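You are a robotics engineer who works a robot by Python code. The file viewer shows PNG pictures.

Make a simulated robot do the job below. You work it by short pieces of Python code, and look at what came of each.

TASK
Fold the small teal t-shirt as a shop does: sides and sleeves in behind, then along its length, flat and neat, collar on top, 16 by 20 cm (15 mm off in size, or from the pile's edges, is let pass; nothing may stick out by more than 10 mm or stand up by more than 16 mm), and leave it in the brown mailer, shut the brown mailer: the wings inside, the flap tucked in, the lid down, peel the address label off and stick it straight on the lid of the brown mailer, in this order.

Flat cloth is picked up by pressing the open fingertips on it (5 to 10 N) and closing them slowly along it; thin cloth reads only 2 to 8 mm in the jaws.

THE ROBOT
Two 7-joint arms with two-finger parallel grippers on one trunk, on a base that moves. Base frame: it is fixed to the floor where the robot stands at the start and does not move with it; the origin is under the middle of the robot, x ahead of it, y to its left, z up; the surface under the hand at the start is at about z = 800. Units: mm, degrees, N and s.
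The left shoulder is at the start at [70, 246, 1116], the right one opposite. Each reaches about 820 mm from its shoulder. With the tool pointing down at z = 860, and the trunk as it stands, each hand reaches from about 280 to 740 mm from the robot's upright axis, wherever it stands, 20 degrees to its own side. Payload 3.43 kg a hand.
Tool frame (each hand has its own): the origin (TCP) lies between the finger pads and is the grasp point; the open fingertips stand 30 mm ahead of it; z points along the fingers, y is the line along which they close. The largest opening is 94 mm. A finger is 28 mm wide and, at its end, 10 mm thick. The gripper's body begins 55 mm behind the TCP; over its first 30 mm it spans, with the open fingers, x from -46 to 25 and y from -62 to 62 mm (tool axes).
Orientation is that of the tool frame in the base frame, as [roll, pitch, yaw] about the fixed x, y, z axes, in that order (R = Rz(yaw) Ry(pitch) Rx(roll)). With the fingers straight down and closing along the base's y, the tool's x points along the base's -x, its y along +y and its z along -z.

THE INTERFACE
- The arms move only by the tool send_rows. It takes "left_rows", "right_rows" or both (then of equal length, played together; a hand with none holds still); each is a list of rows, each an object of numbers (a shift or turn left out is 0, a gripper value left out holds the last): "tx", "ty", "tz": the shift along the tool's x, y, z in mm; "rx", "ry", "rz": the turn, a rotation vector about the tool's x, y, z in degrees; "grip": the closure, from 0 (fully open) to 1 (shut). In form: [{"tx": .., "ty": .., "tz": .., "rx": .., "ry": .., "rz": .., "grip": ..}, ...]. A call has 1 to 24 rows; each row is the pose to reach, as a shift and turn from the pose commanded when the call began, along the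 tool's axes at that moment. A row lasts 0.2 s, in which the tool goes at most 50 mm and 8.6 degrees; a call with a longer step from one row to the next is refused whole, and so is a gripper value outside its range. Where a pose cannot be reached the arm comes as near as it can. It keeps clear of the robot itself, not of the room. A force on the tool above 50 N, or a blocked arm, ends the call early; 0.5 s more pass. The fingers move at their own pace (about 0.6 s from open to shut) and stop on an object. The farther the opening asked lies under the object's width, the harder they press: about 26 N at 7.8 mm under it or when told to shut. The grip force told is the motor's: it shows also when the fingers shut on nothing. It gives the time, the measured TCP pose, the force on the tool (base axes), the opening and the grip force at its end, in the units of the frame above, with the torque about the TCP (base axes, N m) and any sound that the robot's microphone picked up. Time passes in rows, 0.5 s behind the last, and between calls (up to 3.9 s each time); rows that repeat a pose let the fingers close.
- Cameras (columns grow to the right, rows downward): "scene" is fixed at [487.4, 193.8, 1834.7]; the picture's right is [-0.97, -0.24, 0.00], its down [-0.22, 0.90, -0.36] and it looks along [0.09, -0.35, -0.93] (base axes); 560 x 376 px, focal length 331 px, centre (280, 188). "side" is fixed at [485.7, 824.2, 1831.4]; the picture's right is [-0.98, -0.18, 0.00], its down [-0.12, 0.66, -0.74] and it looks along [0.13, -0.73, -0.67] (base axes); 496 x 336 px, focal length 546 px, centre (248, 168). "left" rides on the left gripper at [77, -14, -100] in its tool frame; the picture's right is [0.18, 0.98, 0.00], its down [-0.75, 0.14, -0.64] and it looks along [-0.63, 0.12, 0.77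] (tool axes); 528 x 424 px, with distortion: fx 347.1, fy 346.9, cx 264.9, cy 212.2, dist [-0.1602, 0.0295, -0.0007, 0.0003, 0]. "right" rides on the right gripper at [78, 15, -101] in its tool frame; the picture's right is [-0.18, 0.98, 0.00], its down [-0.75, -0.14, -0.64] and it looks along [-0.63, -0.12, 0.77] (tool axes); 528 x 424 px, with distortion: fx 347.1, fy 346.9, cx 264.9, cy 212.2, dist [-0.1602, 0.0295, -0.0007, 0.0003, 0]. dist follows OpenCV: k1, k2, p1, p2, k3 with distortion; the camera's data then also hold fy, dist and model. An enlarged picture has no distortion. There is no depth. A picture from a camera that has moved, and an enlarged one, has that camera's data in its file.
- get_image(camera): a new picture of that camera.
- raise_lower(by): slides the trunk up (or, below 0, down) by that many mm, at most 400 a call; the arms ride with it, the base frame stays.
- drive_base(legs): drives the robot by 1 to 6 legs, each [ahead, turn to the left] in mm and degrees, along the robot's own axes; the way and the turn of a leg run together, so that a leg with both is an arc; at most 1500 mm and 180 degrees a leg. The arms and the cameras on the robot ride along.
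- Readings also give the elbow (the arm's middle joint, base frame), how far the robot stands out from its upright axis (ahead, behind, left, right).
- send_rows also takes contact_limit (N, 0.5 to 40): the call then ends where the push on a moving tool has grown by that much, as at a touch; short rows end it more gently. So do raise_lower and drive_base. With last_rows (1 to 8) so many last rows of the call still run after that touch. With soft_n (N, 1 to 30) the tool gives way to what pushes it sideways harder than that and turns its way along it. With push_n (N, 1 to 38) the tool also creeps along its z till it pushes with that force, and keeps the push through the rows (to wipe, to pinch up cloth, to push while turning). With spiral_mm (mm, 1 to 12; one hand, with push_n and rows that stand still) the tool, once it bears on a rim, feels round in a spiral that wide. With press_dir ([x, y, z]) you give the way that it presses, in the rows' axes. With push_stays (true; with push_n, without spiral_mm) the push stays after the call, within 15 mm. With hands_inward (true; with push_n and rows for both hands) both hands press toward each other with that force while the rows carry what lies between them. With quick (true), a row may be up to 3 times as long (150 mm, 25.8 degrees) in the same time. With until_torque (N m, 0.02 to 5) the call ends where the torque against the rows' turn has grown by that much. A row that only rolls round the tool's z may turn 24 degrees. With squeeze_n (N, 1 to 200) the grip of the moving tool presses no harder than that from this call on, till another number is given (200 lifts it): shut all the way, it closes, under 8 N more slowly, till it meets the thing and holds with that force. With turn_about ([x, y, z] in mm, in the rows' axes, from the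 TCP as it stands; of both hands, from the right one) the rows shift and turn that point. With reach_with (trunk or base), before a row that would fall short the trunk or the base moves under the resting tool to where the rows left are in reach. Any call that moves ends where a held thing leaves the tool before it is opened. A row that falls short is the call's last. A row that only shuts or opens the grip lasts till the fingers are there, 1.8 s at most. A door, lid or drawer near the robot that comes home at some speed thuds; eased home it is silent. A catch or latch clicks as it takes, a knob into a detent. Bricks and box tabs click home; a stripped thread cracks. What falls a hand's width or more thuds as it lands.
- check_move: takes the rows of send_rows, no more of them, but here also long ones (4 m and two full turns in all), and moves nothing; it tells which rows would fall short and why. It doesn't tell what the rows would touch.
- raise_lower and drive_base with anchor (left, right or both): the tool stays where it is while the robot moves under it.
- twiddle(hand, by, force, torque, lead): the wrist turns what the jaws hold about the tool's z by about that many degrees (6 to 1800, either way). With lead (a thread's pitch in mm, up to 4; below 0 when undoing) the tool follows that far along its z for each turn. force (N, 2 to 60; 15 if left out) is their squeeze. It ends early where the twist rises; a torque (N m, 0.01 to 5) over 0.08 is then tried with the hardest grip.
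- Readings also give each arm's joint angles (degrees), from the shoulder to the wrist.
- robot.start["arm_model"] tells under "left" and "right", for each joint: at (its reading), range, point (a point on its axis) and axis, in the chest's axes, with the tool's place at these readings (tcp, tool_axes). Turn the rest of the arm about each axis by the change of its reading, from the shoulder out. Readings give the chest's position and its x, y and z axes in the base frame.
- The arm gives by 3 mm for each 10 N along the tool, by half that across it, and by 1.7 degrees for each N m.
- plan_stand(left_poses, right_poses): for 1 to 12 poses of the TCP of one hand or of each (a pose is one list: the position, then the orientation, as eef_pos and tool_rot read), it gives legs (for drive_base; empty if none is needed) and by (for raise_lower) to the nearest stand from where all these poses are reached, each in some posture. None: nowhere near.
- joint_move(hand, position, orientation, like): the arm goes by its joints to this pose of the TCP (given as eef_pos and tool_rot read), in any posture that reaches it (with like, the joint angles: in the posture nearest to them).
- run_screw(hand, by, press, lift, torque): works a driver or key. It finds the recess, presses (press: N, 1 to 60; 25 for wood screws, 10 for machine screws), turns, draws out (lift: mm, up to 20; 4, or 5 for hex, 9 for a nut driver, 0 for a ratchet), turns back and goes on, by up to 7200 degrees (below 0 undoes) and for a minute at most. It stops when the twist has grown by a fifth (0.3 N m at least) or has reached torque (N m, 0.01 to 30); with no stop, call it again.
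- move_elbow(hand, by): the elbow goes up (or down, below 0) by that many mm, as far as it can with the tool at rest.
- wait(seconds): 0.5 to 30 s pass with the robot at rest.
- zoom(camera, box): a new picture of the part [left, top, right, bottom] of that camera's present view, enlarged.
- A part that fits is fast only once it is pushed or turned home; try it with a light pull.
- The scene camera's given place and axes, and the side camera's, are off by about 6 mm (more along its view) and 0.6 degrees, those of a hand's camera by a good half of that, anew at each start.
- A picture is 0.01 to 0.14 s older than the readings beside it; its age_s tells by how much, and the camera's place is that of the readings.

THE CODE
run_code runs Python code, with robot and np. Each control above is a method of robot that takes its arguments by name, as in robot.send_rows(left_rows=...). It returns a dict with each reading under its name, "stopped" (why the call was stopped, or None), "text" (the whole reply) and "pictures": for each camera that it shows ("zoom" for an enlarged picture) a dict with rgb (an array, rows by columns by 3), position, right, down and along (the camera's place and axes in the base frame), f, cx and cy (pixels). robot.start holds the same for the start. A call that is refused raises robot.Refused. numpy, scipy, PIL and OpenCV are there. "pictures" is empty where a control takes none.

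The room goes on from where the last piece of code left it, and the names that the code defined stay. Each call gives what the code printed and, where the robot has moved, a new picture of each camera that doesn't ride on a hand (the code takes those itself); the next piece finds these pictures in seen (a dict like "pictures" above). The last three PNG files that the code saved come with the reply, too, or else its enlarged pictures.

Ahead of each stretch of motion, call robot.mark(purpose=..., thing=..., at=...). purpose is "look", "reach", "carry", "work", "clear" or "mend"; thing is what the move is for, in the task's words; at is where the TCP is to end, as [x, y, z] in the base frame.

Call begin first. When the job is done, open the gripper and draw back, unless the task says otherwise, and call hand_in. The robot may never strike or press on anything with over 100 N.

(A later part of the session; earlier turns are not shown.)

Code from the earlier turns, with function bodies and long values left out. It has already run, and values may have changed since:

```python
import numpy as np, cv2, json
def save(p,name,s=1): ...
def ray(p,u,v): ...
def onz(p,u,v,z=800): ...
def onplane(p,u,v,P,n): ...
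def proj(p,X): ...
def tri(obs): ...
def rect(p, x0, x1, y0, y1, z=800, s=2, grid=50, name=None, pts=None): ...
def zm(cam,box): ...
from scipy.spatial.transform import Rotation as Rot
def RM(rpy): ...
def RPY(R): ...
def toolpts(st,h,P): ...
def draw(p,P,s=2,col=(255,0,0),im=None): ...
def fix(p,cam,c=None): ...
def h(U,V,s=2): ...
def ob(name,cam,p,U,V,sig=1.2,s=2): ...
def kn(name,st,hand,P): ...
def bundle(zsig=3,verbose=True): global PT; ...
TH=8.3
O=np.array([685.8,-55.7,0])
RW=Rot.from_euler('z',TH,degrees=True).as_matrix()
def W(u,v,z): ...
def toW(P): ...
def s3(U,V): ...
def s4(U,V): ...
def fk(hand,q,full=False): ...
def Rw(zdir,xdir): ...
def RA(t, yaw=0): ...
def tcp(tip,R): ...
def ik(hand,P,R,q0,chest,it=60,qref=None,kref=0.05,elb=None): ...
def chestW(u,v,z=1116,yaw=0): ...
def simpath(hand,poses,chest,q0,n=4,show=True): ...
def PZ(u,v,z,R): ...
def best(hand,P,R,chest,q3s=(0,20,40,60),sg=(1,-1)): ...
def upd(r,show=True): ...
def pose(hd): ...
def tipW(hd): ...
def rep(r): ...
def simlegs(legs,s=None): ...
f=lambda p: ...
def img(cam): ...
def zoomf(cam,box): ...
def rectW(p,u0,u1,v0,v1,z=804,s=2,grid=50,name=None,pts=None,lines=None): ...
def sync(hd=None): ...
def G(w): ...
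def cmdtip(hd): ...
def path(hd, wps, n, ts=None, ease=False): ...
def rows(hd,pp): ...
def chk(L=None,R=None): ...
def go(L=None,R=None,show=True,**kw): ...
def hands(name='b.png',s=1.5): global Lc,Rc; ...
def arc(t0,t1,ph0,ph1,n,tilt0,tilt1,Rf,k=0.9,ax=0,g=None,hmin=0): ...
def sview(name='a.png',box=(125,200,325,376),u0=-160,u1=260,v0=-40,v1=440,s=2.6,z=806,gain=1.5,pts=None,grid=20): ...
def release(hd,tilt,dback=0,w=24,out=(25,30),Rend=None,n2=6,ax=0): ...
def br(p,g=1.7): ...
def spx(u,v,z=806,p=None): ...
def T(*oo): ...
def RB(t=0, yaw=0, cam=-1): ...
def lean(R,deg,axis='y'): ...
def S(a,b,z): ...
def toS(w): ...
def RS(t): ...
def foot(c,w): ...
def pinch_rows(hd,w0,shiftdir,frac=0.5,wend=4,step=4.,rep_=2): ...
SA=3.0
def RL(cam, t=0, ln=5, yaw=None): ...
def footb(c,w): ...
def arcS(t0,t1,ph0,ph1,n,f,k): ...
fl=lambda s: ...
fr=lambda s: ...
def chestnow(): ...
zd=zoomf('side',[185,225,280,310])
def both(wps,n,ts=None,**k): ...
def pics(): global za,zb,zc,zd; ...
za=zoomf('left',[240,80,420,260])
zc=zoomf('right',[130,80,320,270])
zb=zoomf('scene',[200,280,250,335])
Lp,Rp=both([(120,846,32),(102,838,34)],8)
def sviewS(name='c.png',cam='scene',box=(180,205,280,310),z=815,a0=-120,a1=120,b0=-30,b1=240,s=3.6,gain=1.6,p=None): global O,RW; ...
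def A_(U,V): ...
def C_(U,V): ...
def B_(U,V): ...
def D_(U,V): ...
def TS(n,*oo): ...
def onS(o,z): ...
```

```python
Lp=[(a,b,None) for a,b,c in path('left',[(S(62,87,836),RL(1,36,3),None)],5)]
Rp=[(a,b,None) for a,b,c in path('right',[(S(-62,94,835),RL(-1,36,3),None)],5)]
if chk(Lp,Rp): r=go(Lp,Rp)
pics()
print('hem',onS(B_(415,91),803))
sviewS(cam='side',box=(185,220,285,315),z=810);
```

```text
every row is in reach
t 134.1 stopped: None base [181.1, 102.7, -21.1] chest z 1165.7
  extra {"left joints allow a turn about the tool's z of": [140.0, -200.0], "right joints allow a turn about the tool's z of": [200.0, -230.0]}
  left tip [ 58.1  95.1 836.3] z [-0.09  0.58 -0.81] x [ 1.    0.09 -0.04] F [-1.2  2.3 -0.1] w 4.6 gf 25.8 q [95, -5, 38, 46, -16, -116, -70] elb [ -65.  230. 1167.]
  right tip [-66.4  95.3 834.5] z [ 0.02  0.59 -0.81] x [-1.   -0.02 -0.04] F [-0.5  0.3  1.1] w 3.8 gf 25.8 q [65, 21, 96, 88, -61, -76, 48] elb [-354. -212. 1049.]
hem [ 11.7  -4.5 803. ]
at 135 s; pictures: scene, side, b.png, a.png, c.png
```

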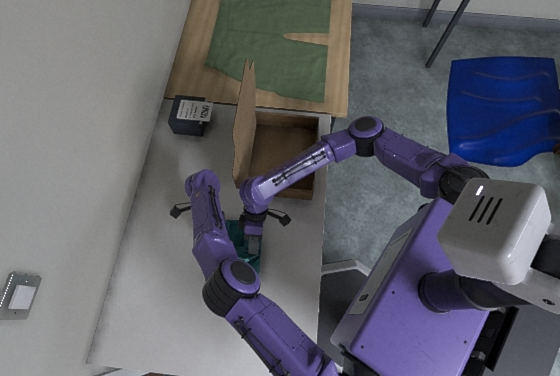

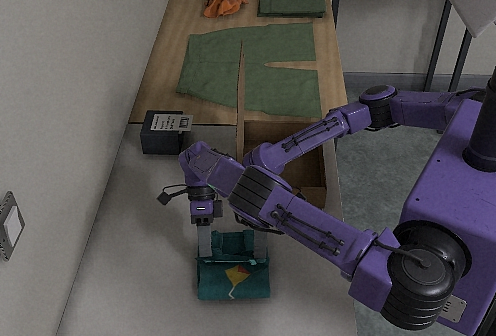

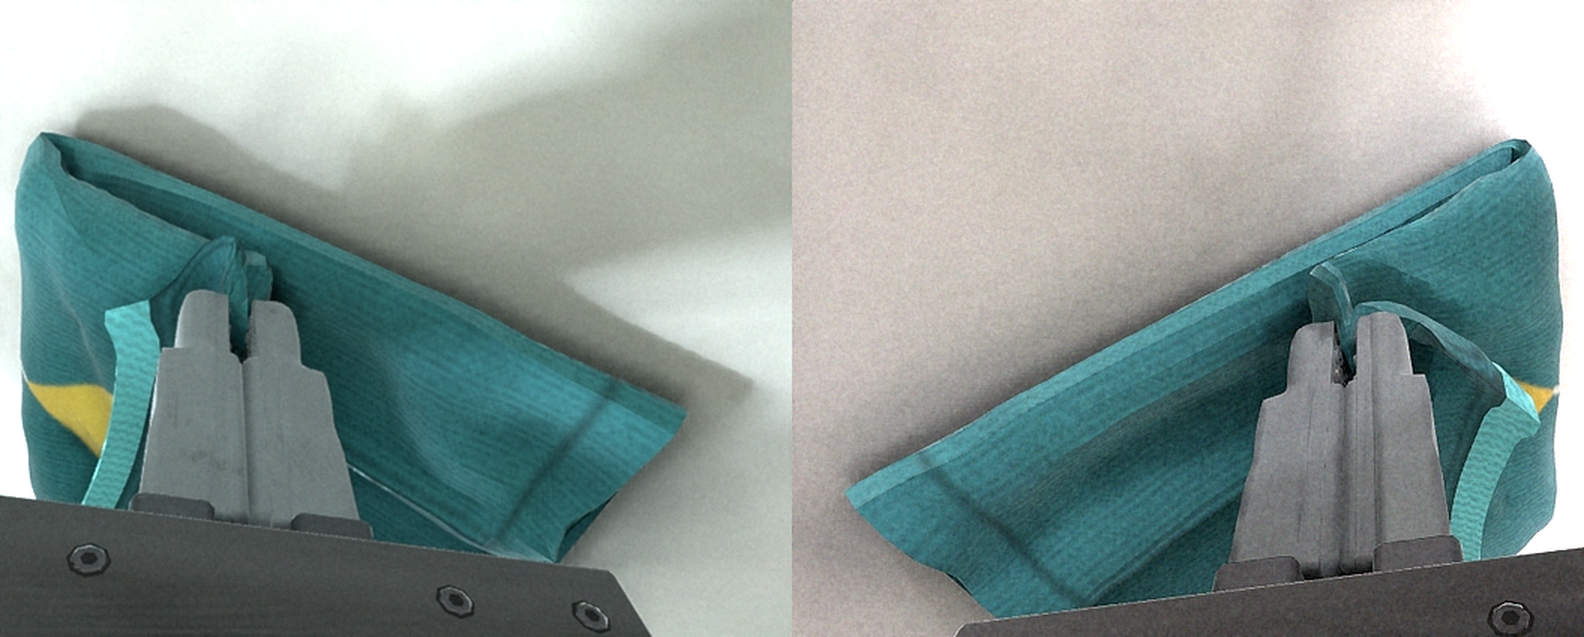

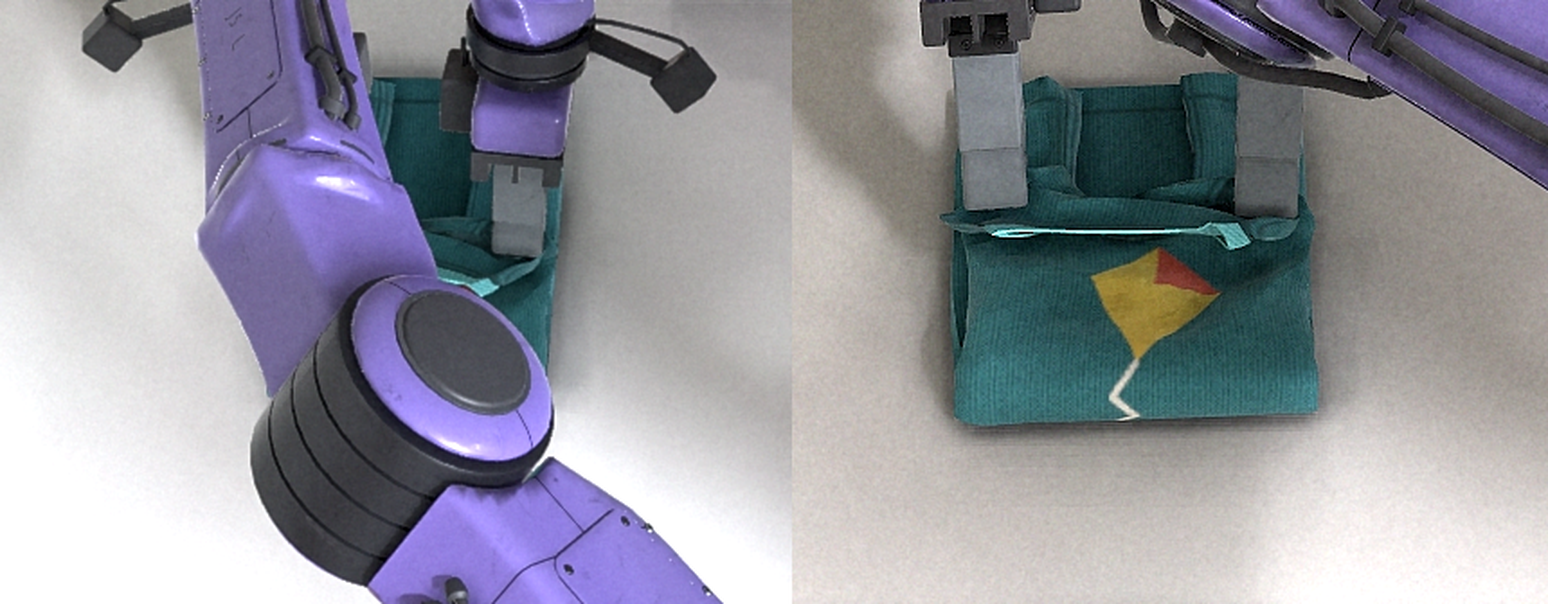

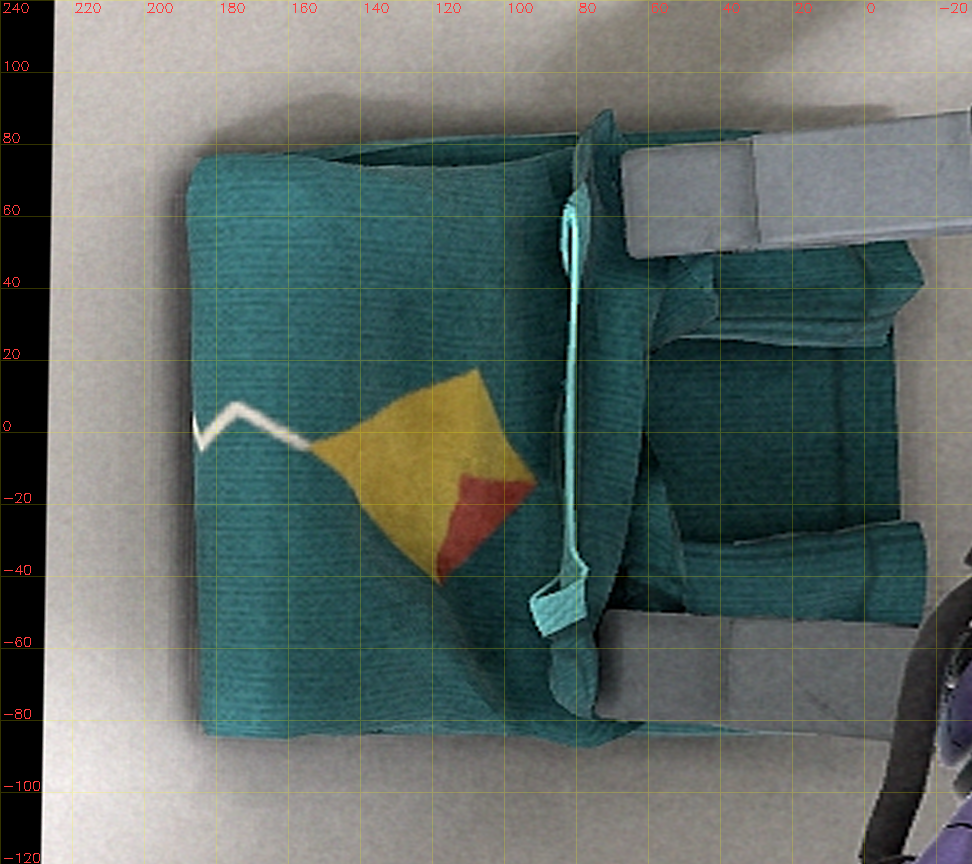

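```python
def both2(wps,n,db=(-2,2),ts=None):
    Lp=path('left',[(S(62,w[0]+db[0],w[1]),RL(1,w[2],3),None) for w in wps],n,ts=ts)
    Rp=path('right',[(S(-62,w[0]+db[1],w[1]),RL(-1,w[2],3),None) for w in wps],n,ts=ts)
    return [(a,b,None) for a,b,c in Lp],[(a,b,None) for a,b,c in Rp]
Lp,Rp=both2([(108,862,30),(108,888,27),(89,871,29),(78,852,30),(73,836,31)],18)
if chk(Lp,Rp): r=go(Lp,Rp)
pics()
sviewS(cam='side',box=(185,220,285,315),z=806,b0=-50,b1=220);
```

```text
every row is in reach
t 143.4 stopped: None base [181.1, 102.7, -21.1] chest z 1166.5
  extra {"left joints allow a turn about the tool's z of": [130.0, -210.0], "right joints allow a turn about the tool's z of": [200.0, -230.0]}
  left tip [ 58.8  78.9 836.7] z [-0.08  0.51 -0.86] x [ 1.    0.07 -0.05] F [-0.7  1.7  0. ] w 4.6 gf 25.7 q [96, -4, 41, 48, -20, -110, -72] elb [ -63.  234. 1174.]
  right tip [-65.2  76.3 835.8] z [ 0.02  0.51 -0.86] x [-1.   -0.02 -0.04] F [-0.3 -0.4  1.3] w 3.8 gf 26.4 q [67, 22, 95, 89, -64, -79, 52] elb [-352. -217. 1060.]
at 145 s; pictures: scene, side, b.png, a.png, c.png
```

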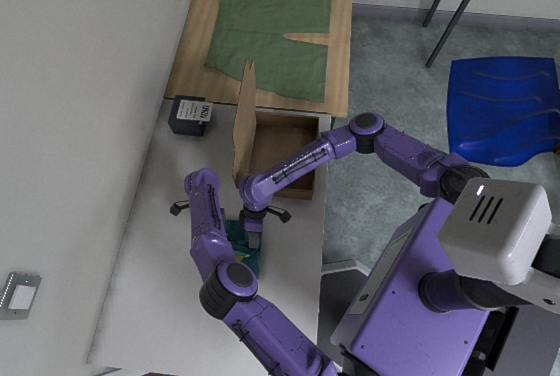

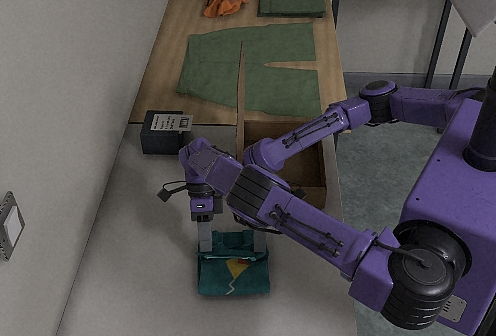

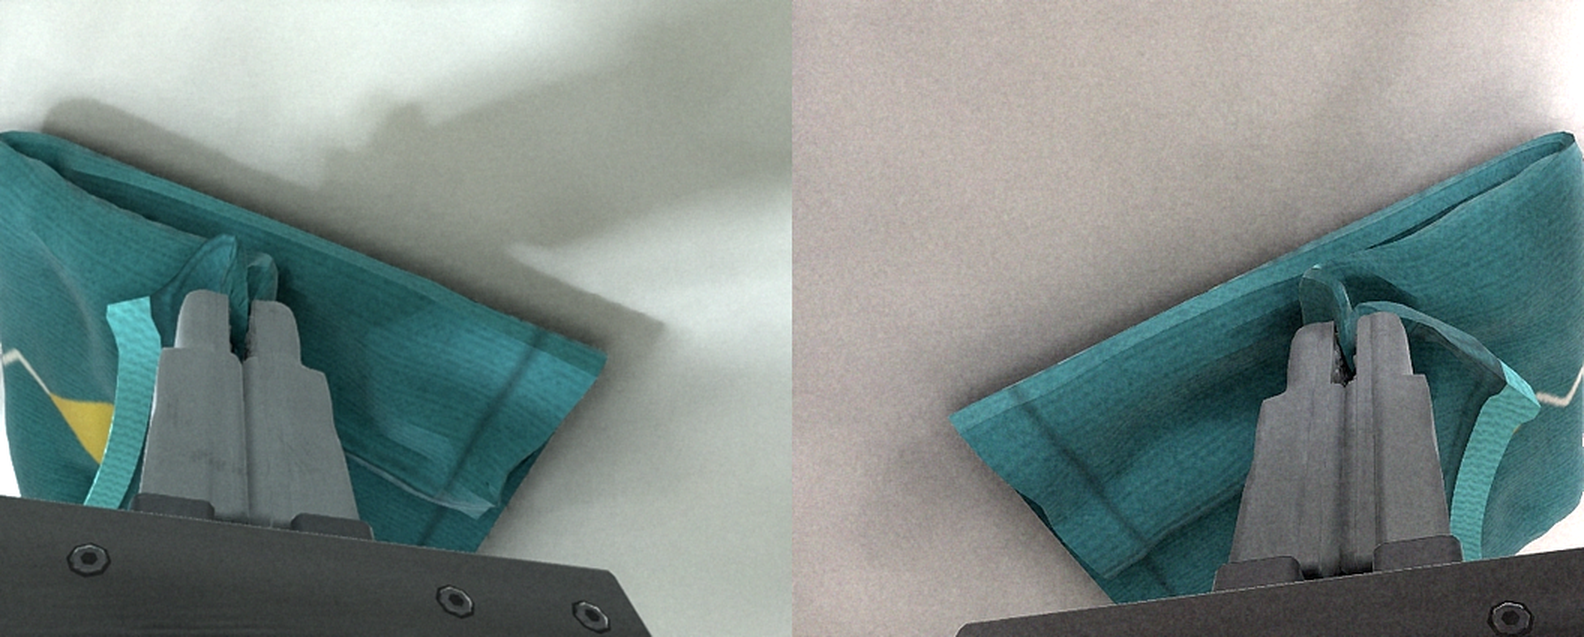

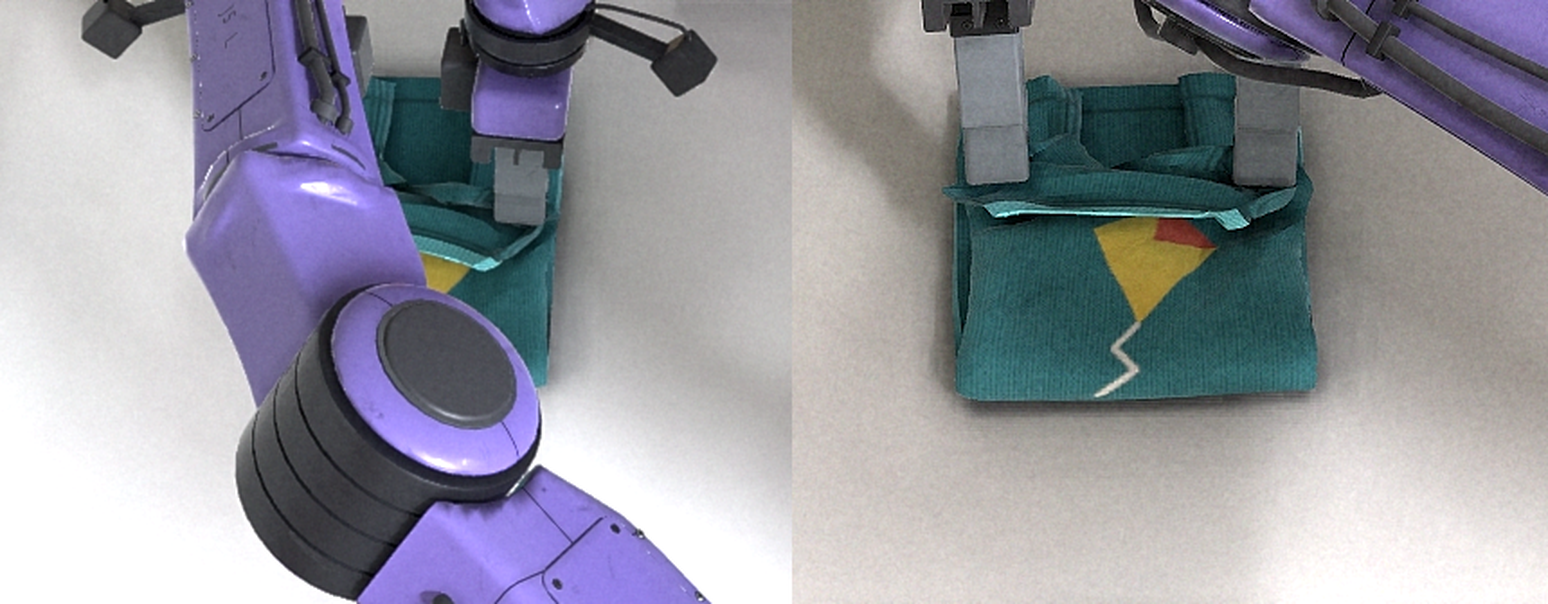

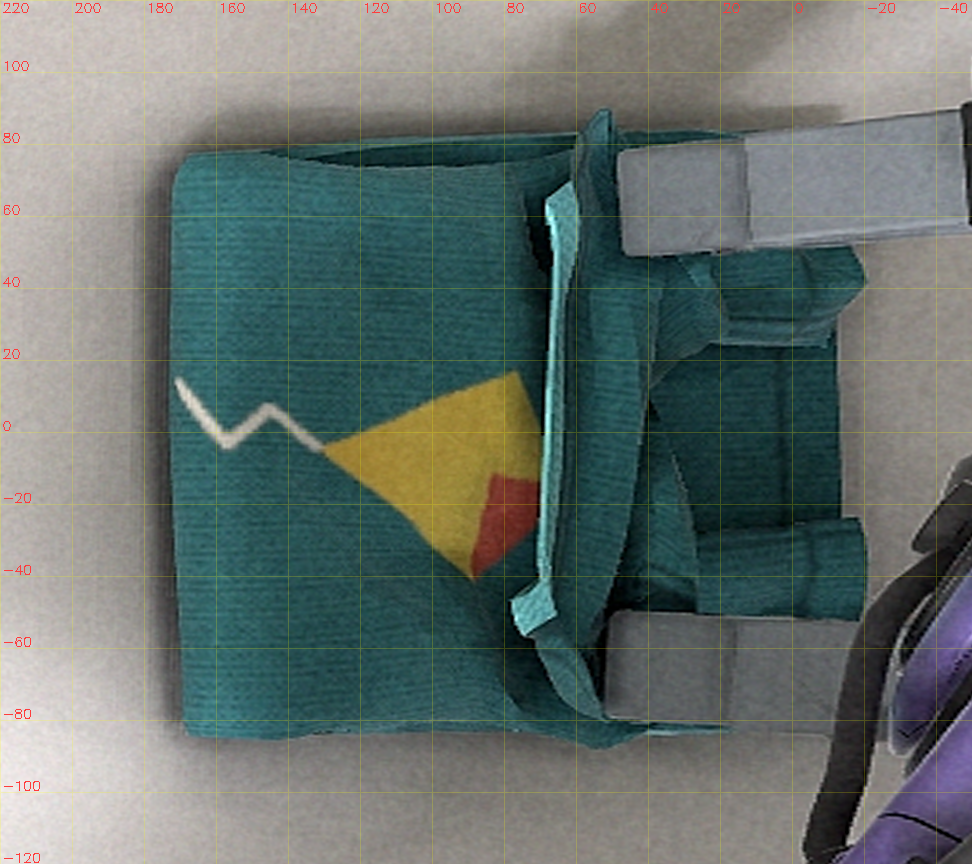

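```python
robot.mark(purpose='clear',thing='teal t-shirt, collar',at=W(*S(62,60,905)).tolist())
Lp=release('left',31,dback=2,w=28,out=(22,32),Rend=RL(1,8,3),ax=1);Rp=release('right',31,dback=2,w=28,out=(22,32),Rend=RL(-1,8,5),ax=1)
if chk(Lp,Rp): r=go(Lp,Rp)
pics()
sviewS(cam='side',box=(185,220,285,315),z=806,b0=-50,b1=220);
```

```text
every row is in reach
t 147.3 stopped: None base [181.1, 102.7, -21.1] chest z 1165.6
  extra {"left joints allow a turn about the tool's z of": [110.0, -240.0], "right joints allow a turn about the tool's z of": [150.0, -250.0]}
  left tip [ 59.2  69.  873.9] z [-0.06  0.14 -0.99] x [ 1.    0.06 -0.05] F [ 0.3  0.5 -1. ] w 27.6 gf 0.1 q [109, 16, 47, 77, -35, -82, -78] elb [ -27.  323. 1241.]
  right tip [-65.6  65.8 873.6] z [ 0.08  0.14 -0.99] x [-1.   -0.04 -0.09] F [-0.5 -0.1 -0.5] w 27.9 gf 0.0 q [82, 16, 86, 96, -70, -90, 74] elb [-317. -205. 1124.]
at 147 s; pictures: scene, side, b.png, a.png, c.png
```

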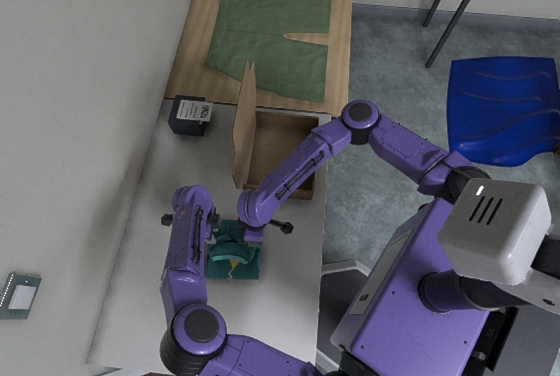

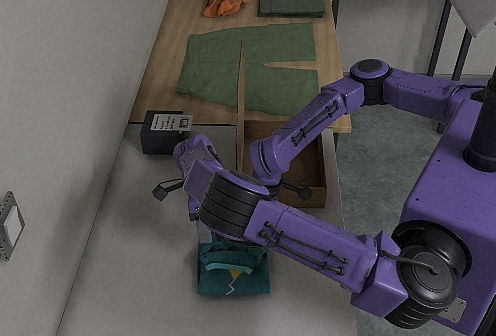

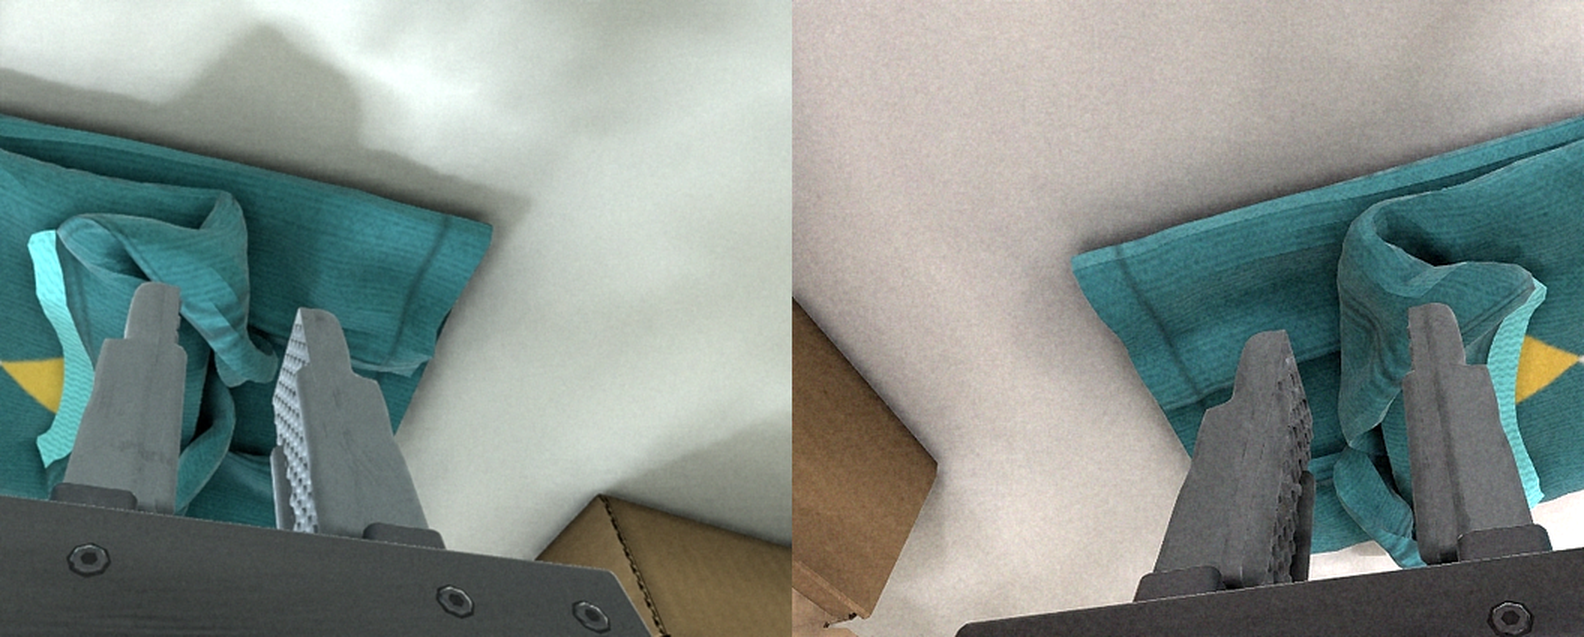

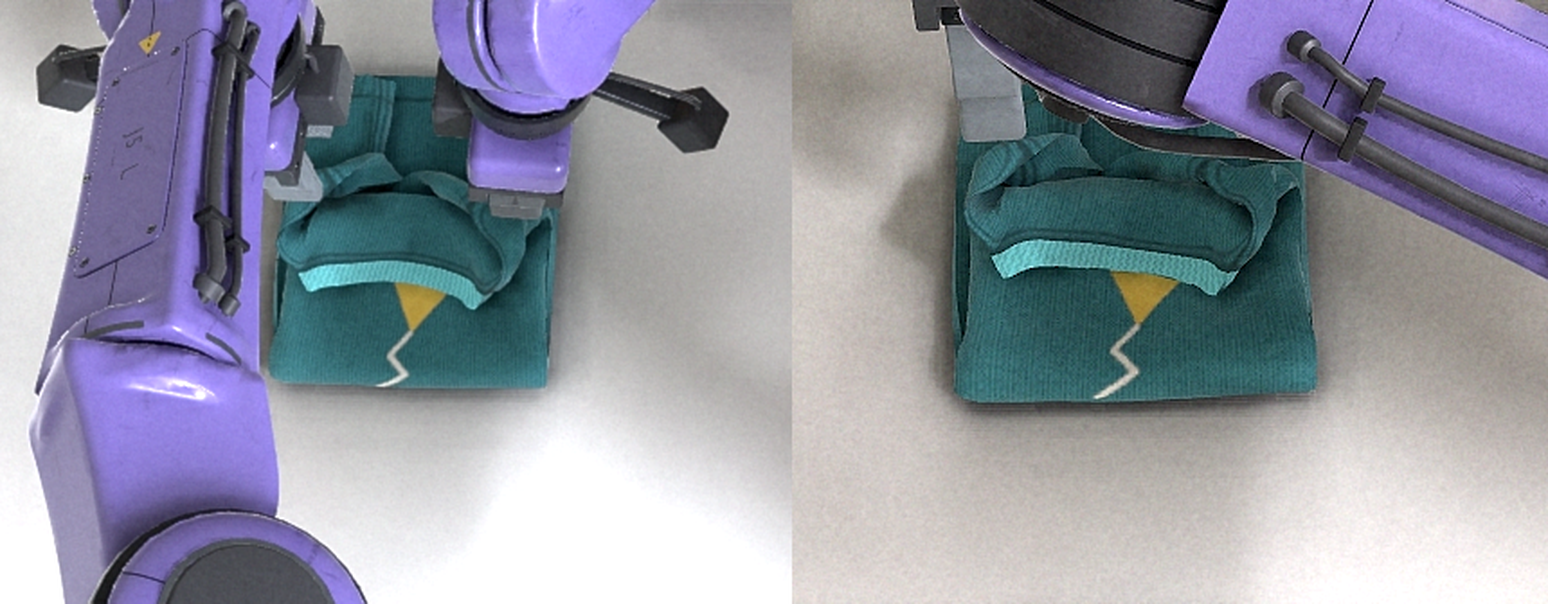

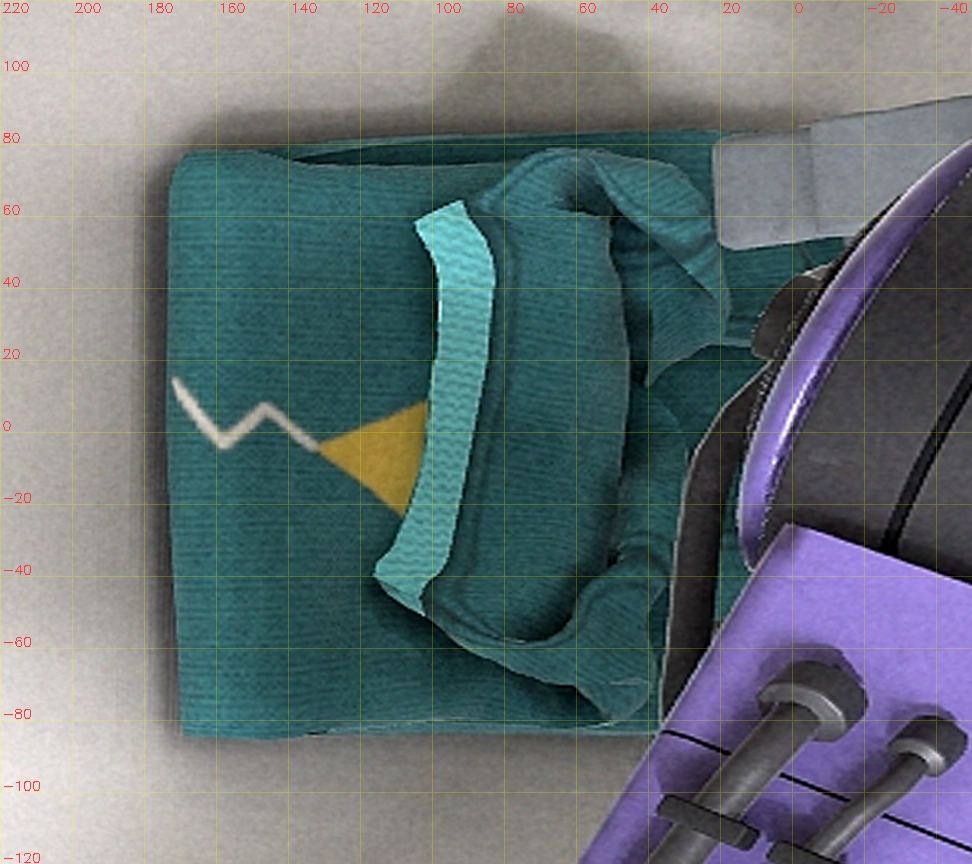

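```python
TS('kite bottom',B_(411,329),D_(1138,323),A_(1,363),C_(1582,357))
TS('string1',B_(388,354),D_(1112,351));TS('string2',B_(406,374),D_(1137,372))
TS('tip far',B_(306,291),D_(1003,278),A_(28,238));TS('tip near',B_(476,309),D_(1218,296),C_(1546,288))
TS('neck far',B_(298,268),D_(991,256),A_(55,232));TS('neck near',B_(491,294),D_(1238,274))
TS('far sleeve knee',B_(383,153),D_(1075,140),A_(228,386))
TS('far corner',A_(75,215),B_(279,238),D_(968,215))
```

```text
kite bottom [ -4.8 144.8 823.2] [2.0, 0.6, 1.7, 1.8]
string1 [  7.3 157.3 821. ] [0.4, 0.4]
string2 [ -4.  167.7 819.5] [0.3, 0.3]
tip far [ 56.  127.7 837. ] [1.1, 0.7, 0.6]
tip near [-40.8 130.2 825.1] [0.7, 0.6, 0.5]
neck far [ 61.7 117.1 840.7] [2.7, 1.5, 1.6]
neck near [-49.7 121.  828.2] [0.5, 0.5]
far sleeve knee [ 23.1  53.2 843.8] [8.5, 1.9, 7.5]
far corner [ 72.7 104.8 854.6] [3.9, 4.6, 1.6]
at 147 s; pictures: none, as the robot has not moved
```

```python
robot.mark(purpose='work',thing='teal t-shirt: stroke the collar flat',at=W(*S(56,5,855)).tolist())
Lp=path('left',[(S(58,125,872),RL(1,4,5),14),(S(55,152,850),RL(1,0,5),0),(S(55,150,831),RL(1,0,5),0)],9)
Rp=path('right',[(S(-58,125,868),RL(-1,4,5),14),(S(-52,152,848),RL(-1,0,5),0),(S(-52,150,826),RL(-1,0,5),0)],9)
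L2=[(S(55,b,z),RL(1,0,5),None) for b,z in zip(np.linspace(143,62,13),np.linspace(831,831,13))]
R2=[(S(-52,b,z),RL(-1,0,5),None) for b,z in zip(np.linspace(143,62,13),np.linspace(826,827,13))]
if chk(Lp+L2,Rp+R2): r=go(Lp+L2,Rp+R2)
pics()
```

```text
every row is in reach
t 152.2 stopped: None base [181.1, 102.7, -21.1] chest z 1166.6
  extra {"left joints allow a turn about the tool's z of": [100.0, -290.0], "right joints allow a turn about the tool's z of": [100.0, -250.0]}
  left tip [ 52.9  69.5 830.8] z [-0.09 -0.   -1.  ] x [ 1.    0.05 -0.09] F [ 0.4  0.4 -0.7] w 0.0 gf 19.4 q [105, 21, 48, 82, -43, -69, -83] elb [ -15.  347. 1219.]
  right tip [-54.6  64.3 826.6] z [ 0.09  0.01 -1.  ] x [-0.99 -0.05 -0.09] F [-0.6 -0.3  0. ] w 0.0 gf 20.6 q [81, 10, 80, 89, -76, -90, 76] elb [-298. -177. 1115.]
at 153 s; pictures: scene, side, b.png, a.png
```

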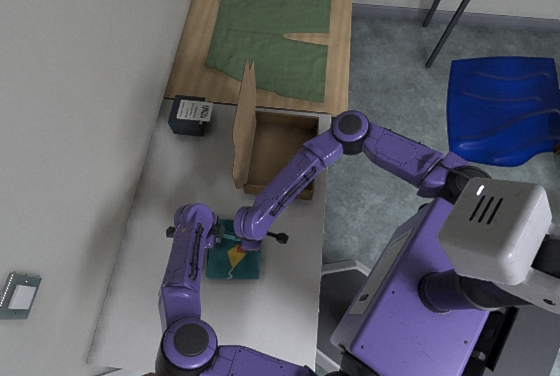

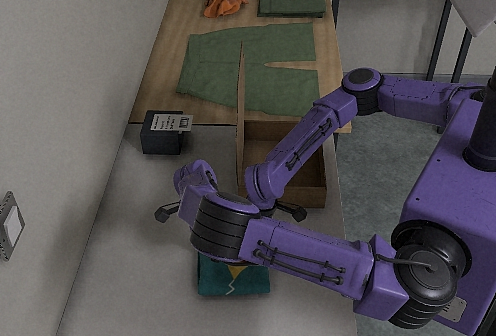

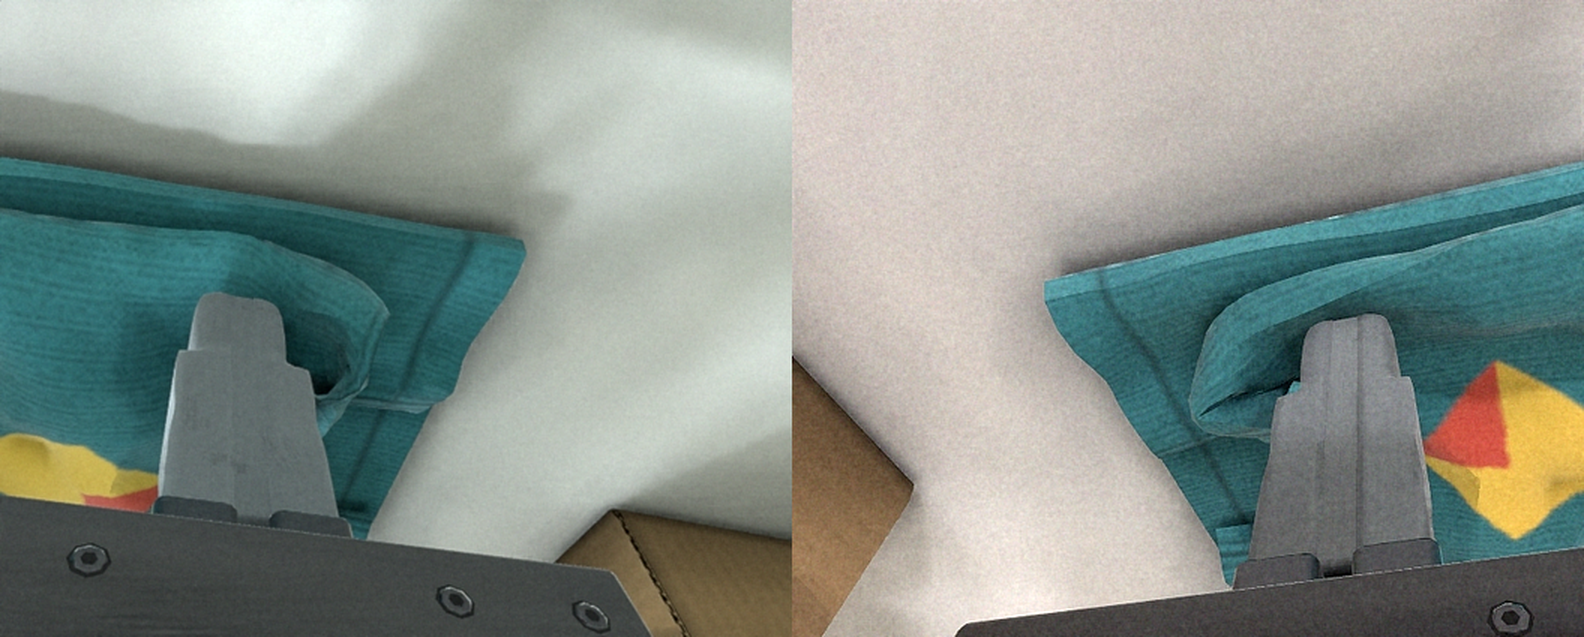

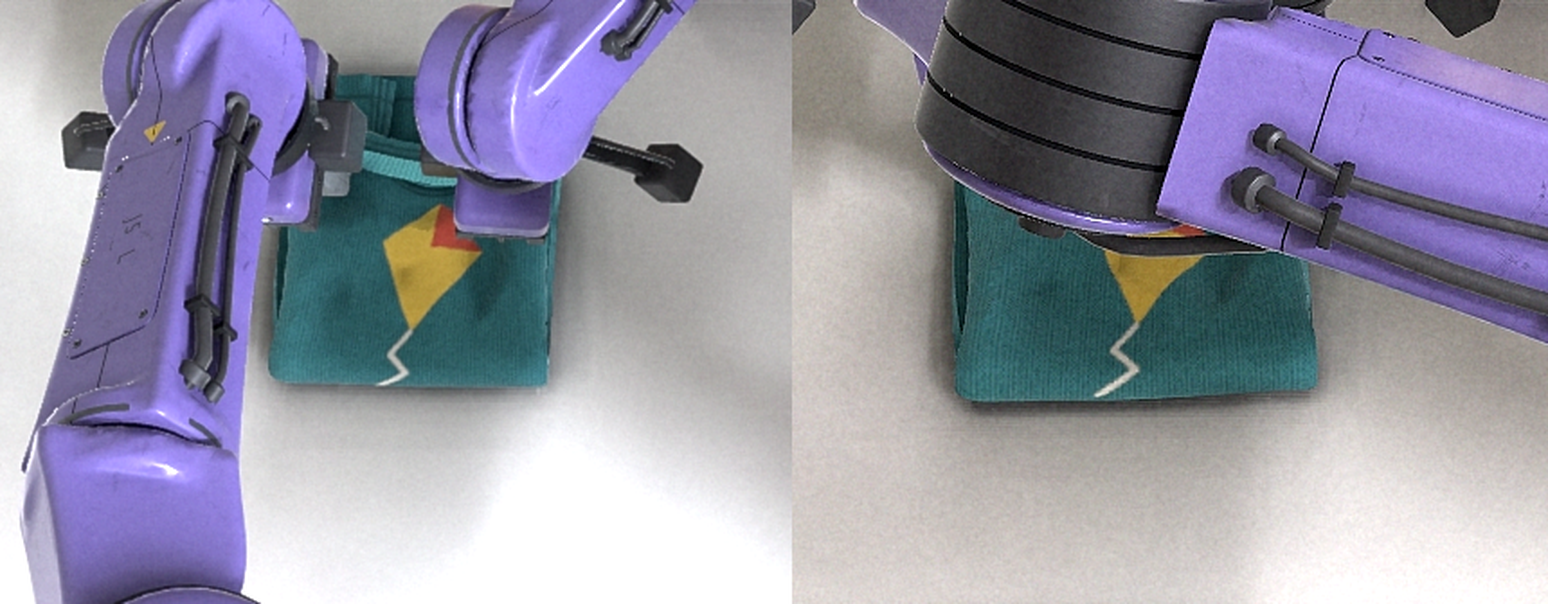

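```python
L2=[(S(55,b,z),RL(1,0,5),None) for b,z in zip(np.linspace(55,2,9),np.linspace(831,828,9))]
R2=[(S(-52,b,z),RL(-1,0,5),None) for b,z in zip(np.linspace(55,2,9),np.linspace(827,825,9))]
L2+=[(S(57,0,845),RL(1,0,5),None),(S(60,2,870),RL(1,0,5),None)]
R2+=[(S(-54,0,842),RL(-1,0,5),None),(S(-57,2,868),RL(-1,0,5),None)]
if chk(L2,R2): r=go(L2,R2)
pics()
sviewS(z=815,b0=-50,b1=220);
```

```text
every row is in reach
t 157.9 stopped: None base [181.1, 102.7, -21.1] chest z 1165.7
  extra {"left joints allow a turn about the tool's z of": [100.0, -280.0], "right joints allow a turn about the tool's z of": [150.0, -250.0]}
  left tip [ 61.   10.1 869.8] z [-0.09 -0.01 -1.  ] x [ 1.    0.05 -0.09] F [-0.6  0.3 -1. ] w 0.0 gf 19.1 q [103, 12, 53, 68, -35, -79, -82] elb [ -28.  304. 1215.]
  right tip [-56.7   3.4 867.2] z [ 0.09  0.01 -1.  ] x [-0.99 -0.05 -0.09] F [-0.  -0.3 -0.8] w 0.0 gf 19.9 q [85, 19, 83, 94, -71, -94, 72] elb [-325. -217. 1136.]
at 158 s; pictures: scene, side, b.png, a.png, c.png
```

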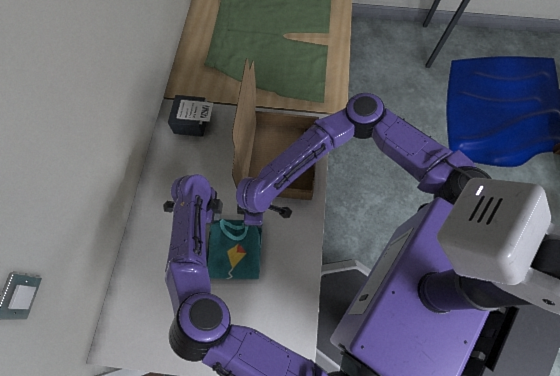

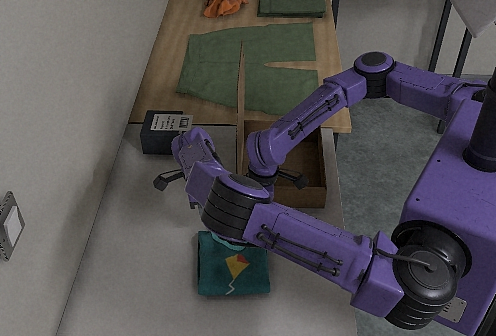

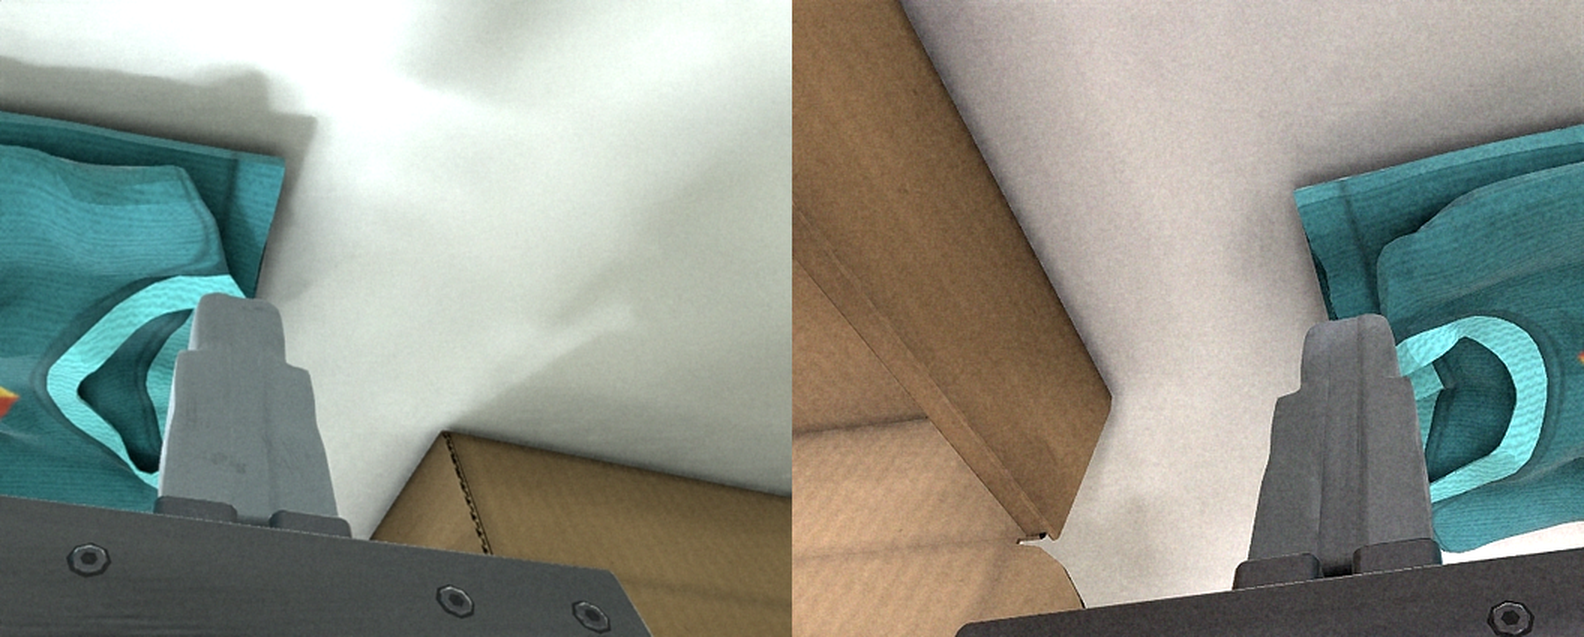

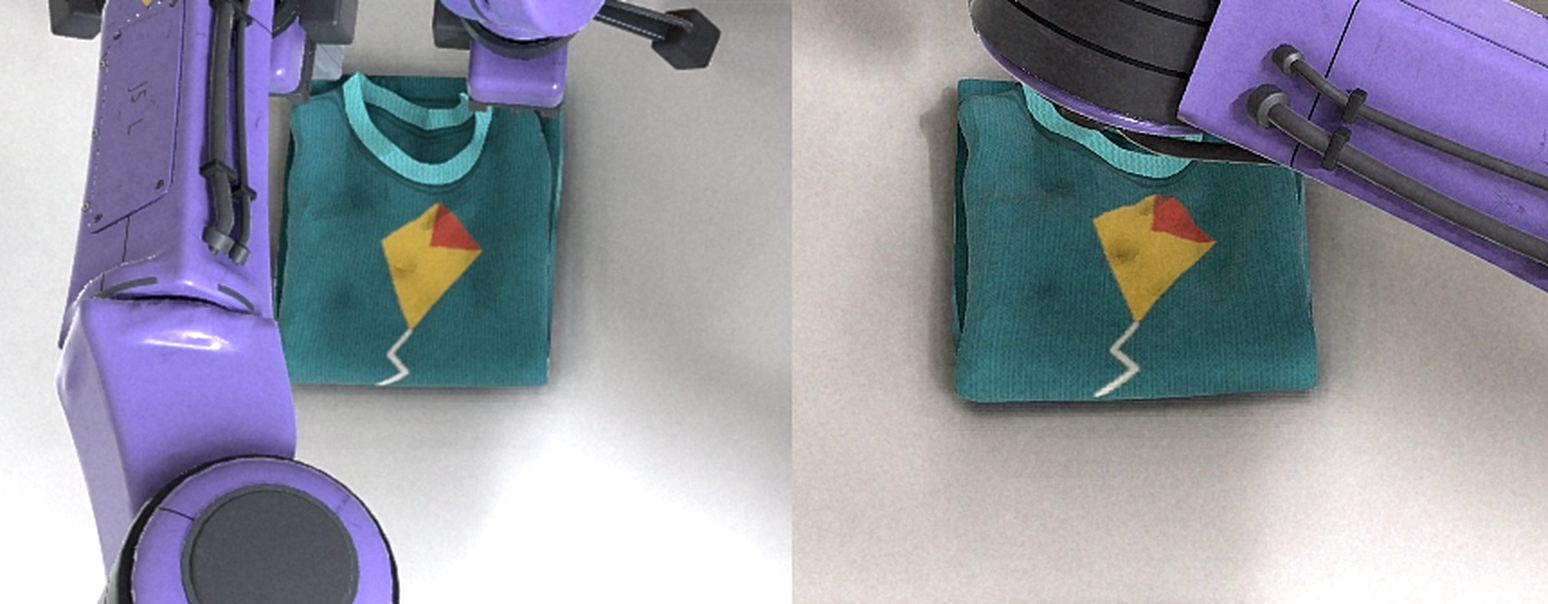

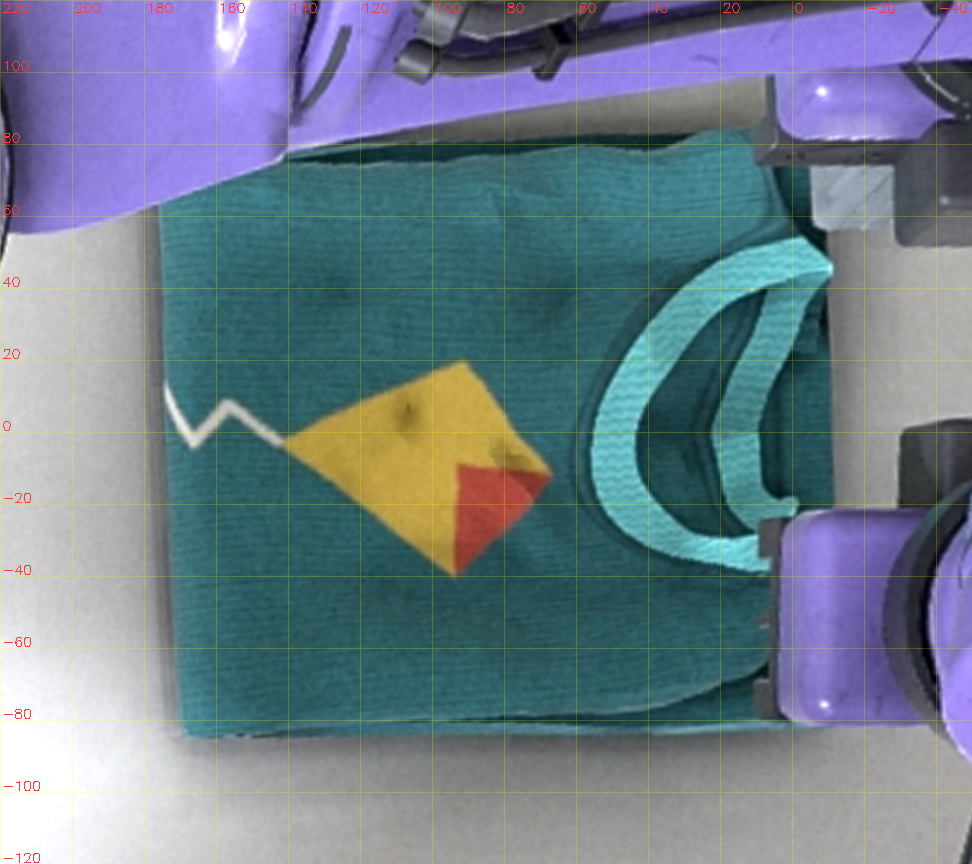

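```python
za=zoomf('left',[0,20,330,300]);zc=zoomf('right',[200,20,528,300]);zb=zoomf('scene',[200,214,270,284]);zd=zoomf('side',[190,226,280,302])
save(np.hstack([br(za,1.7),br(zc,1.7)]),'b.png',1.5)
save(np.hstack([br(zb,1.6)[:,90:470],np.pad(br(zd,1.6)[:,40:460],((0,40),(0,0),(0,0)))]),'a.png',2)
```

```text
at 158 s; pictures: b.png, a.png
```

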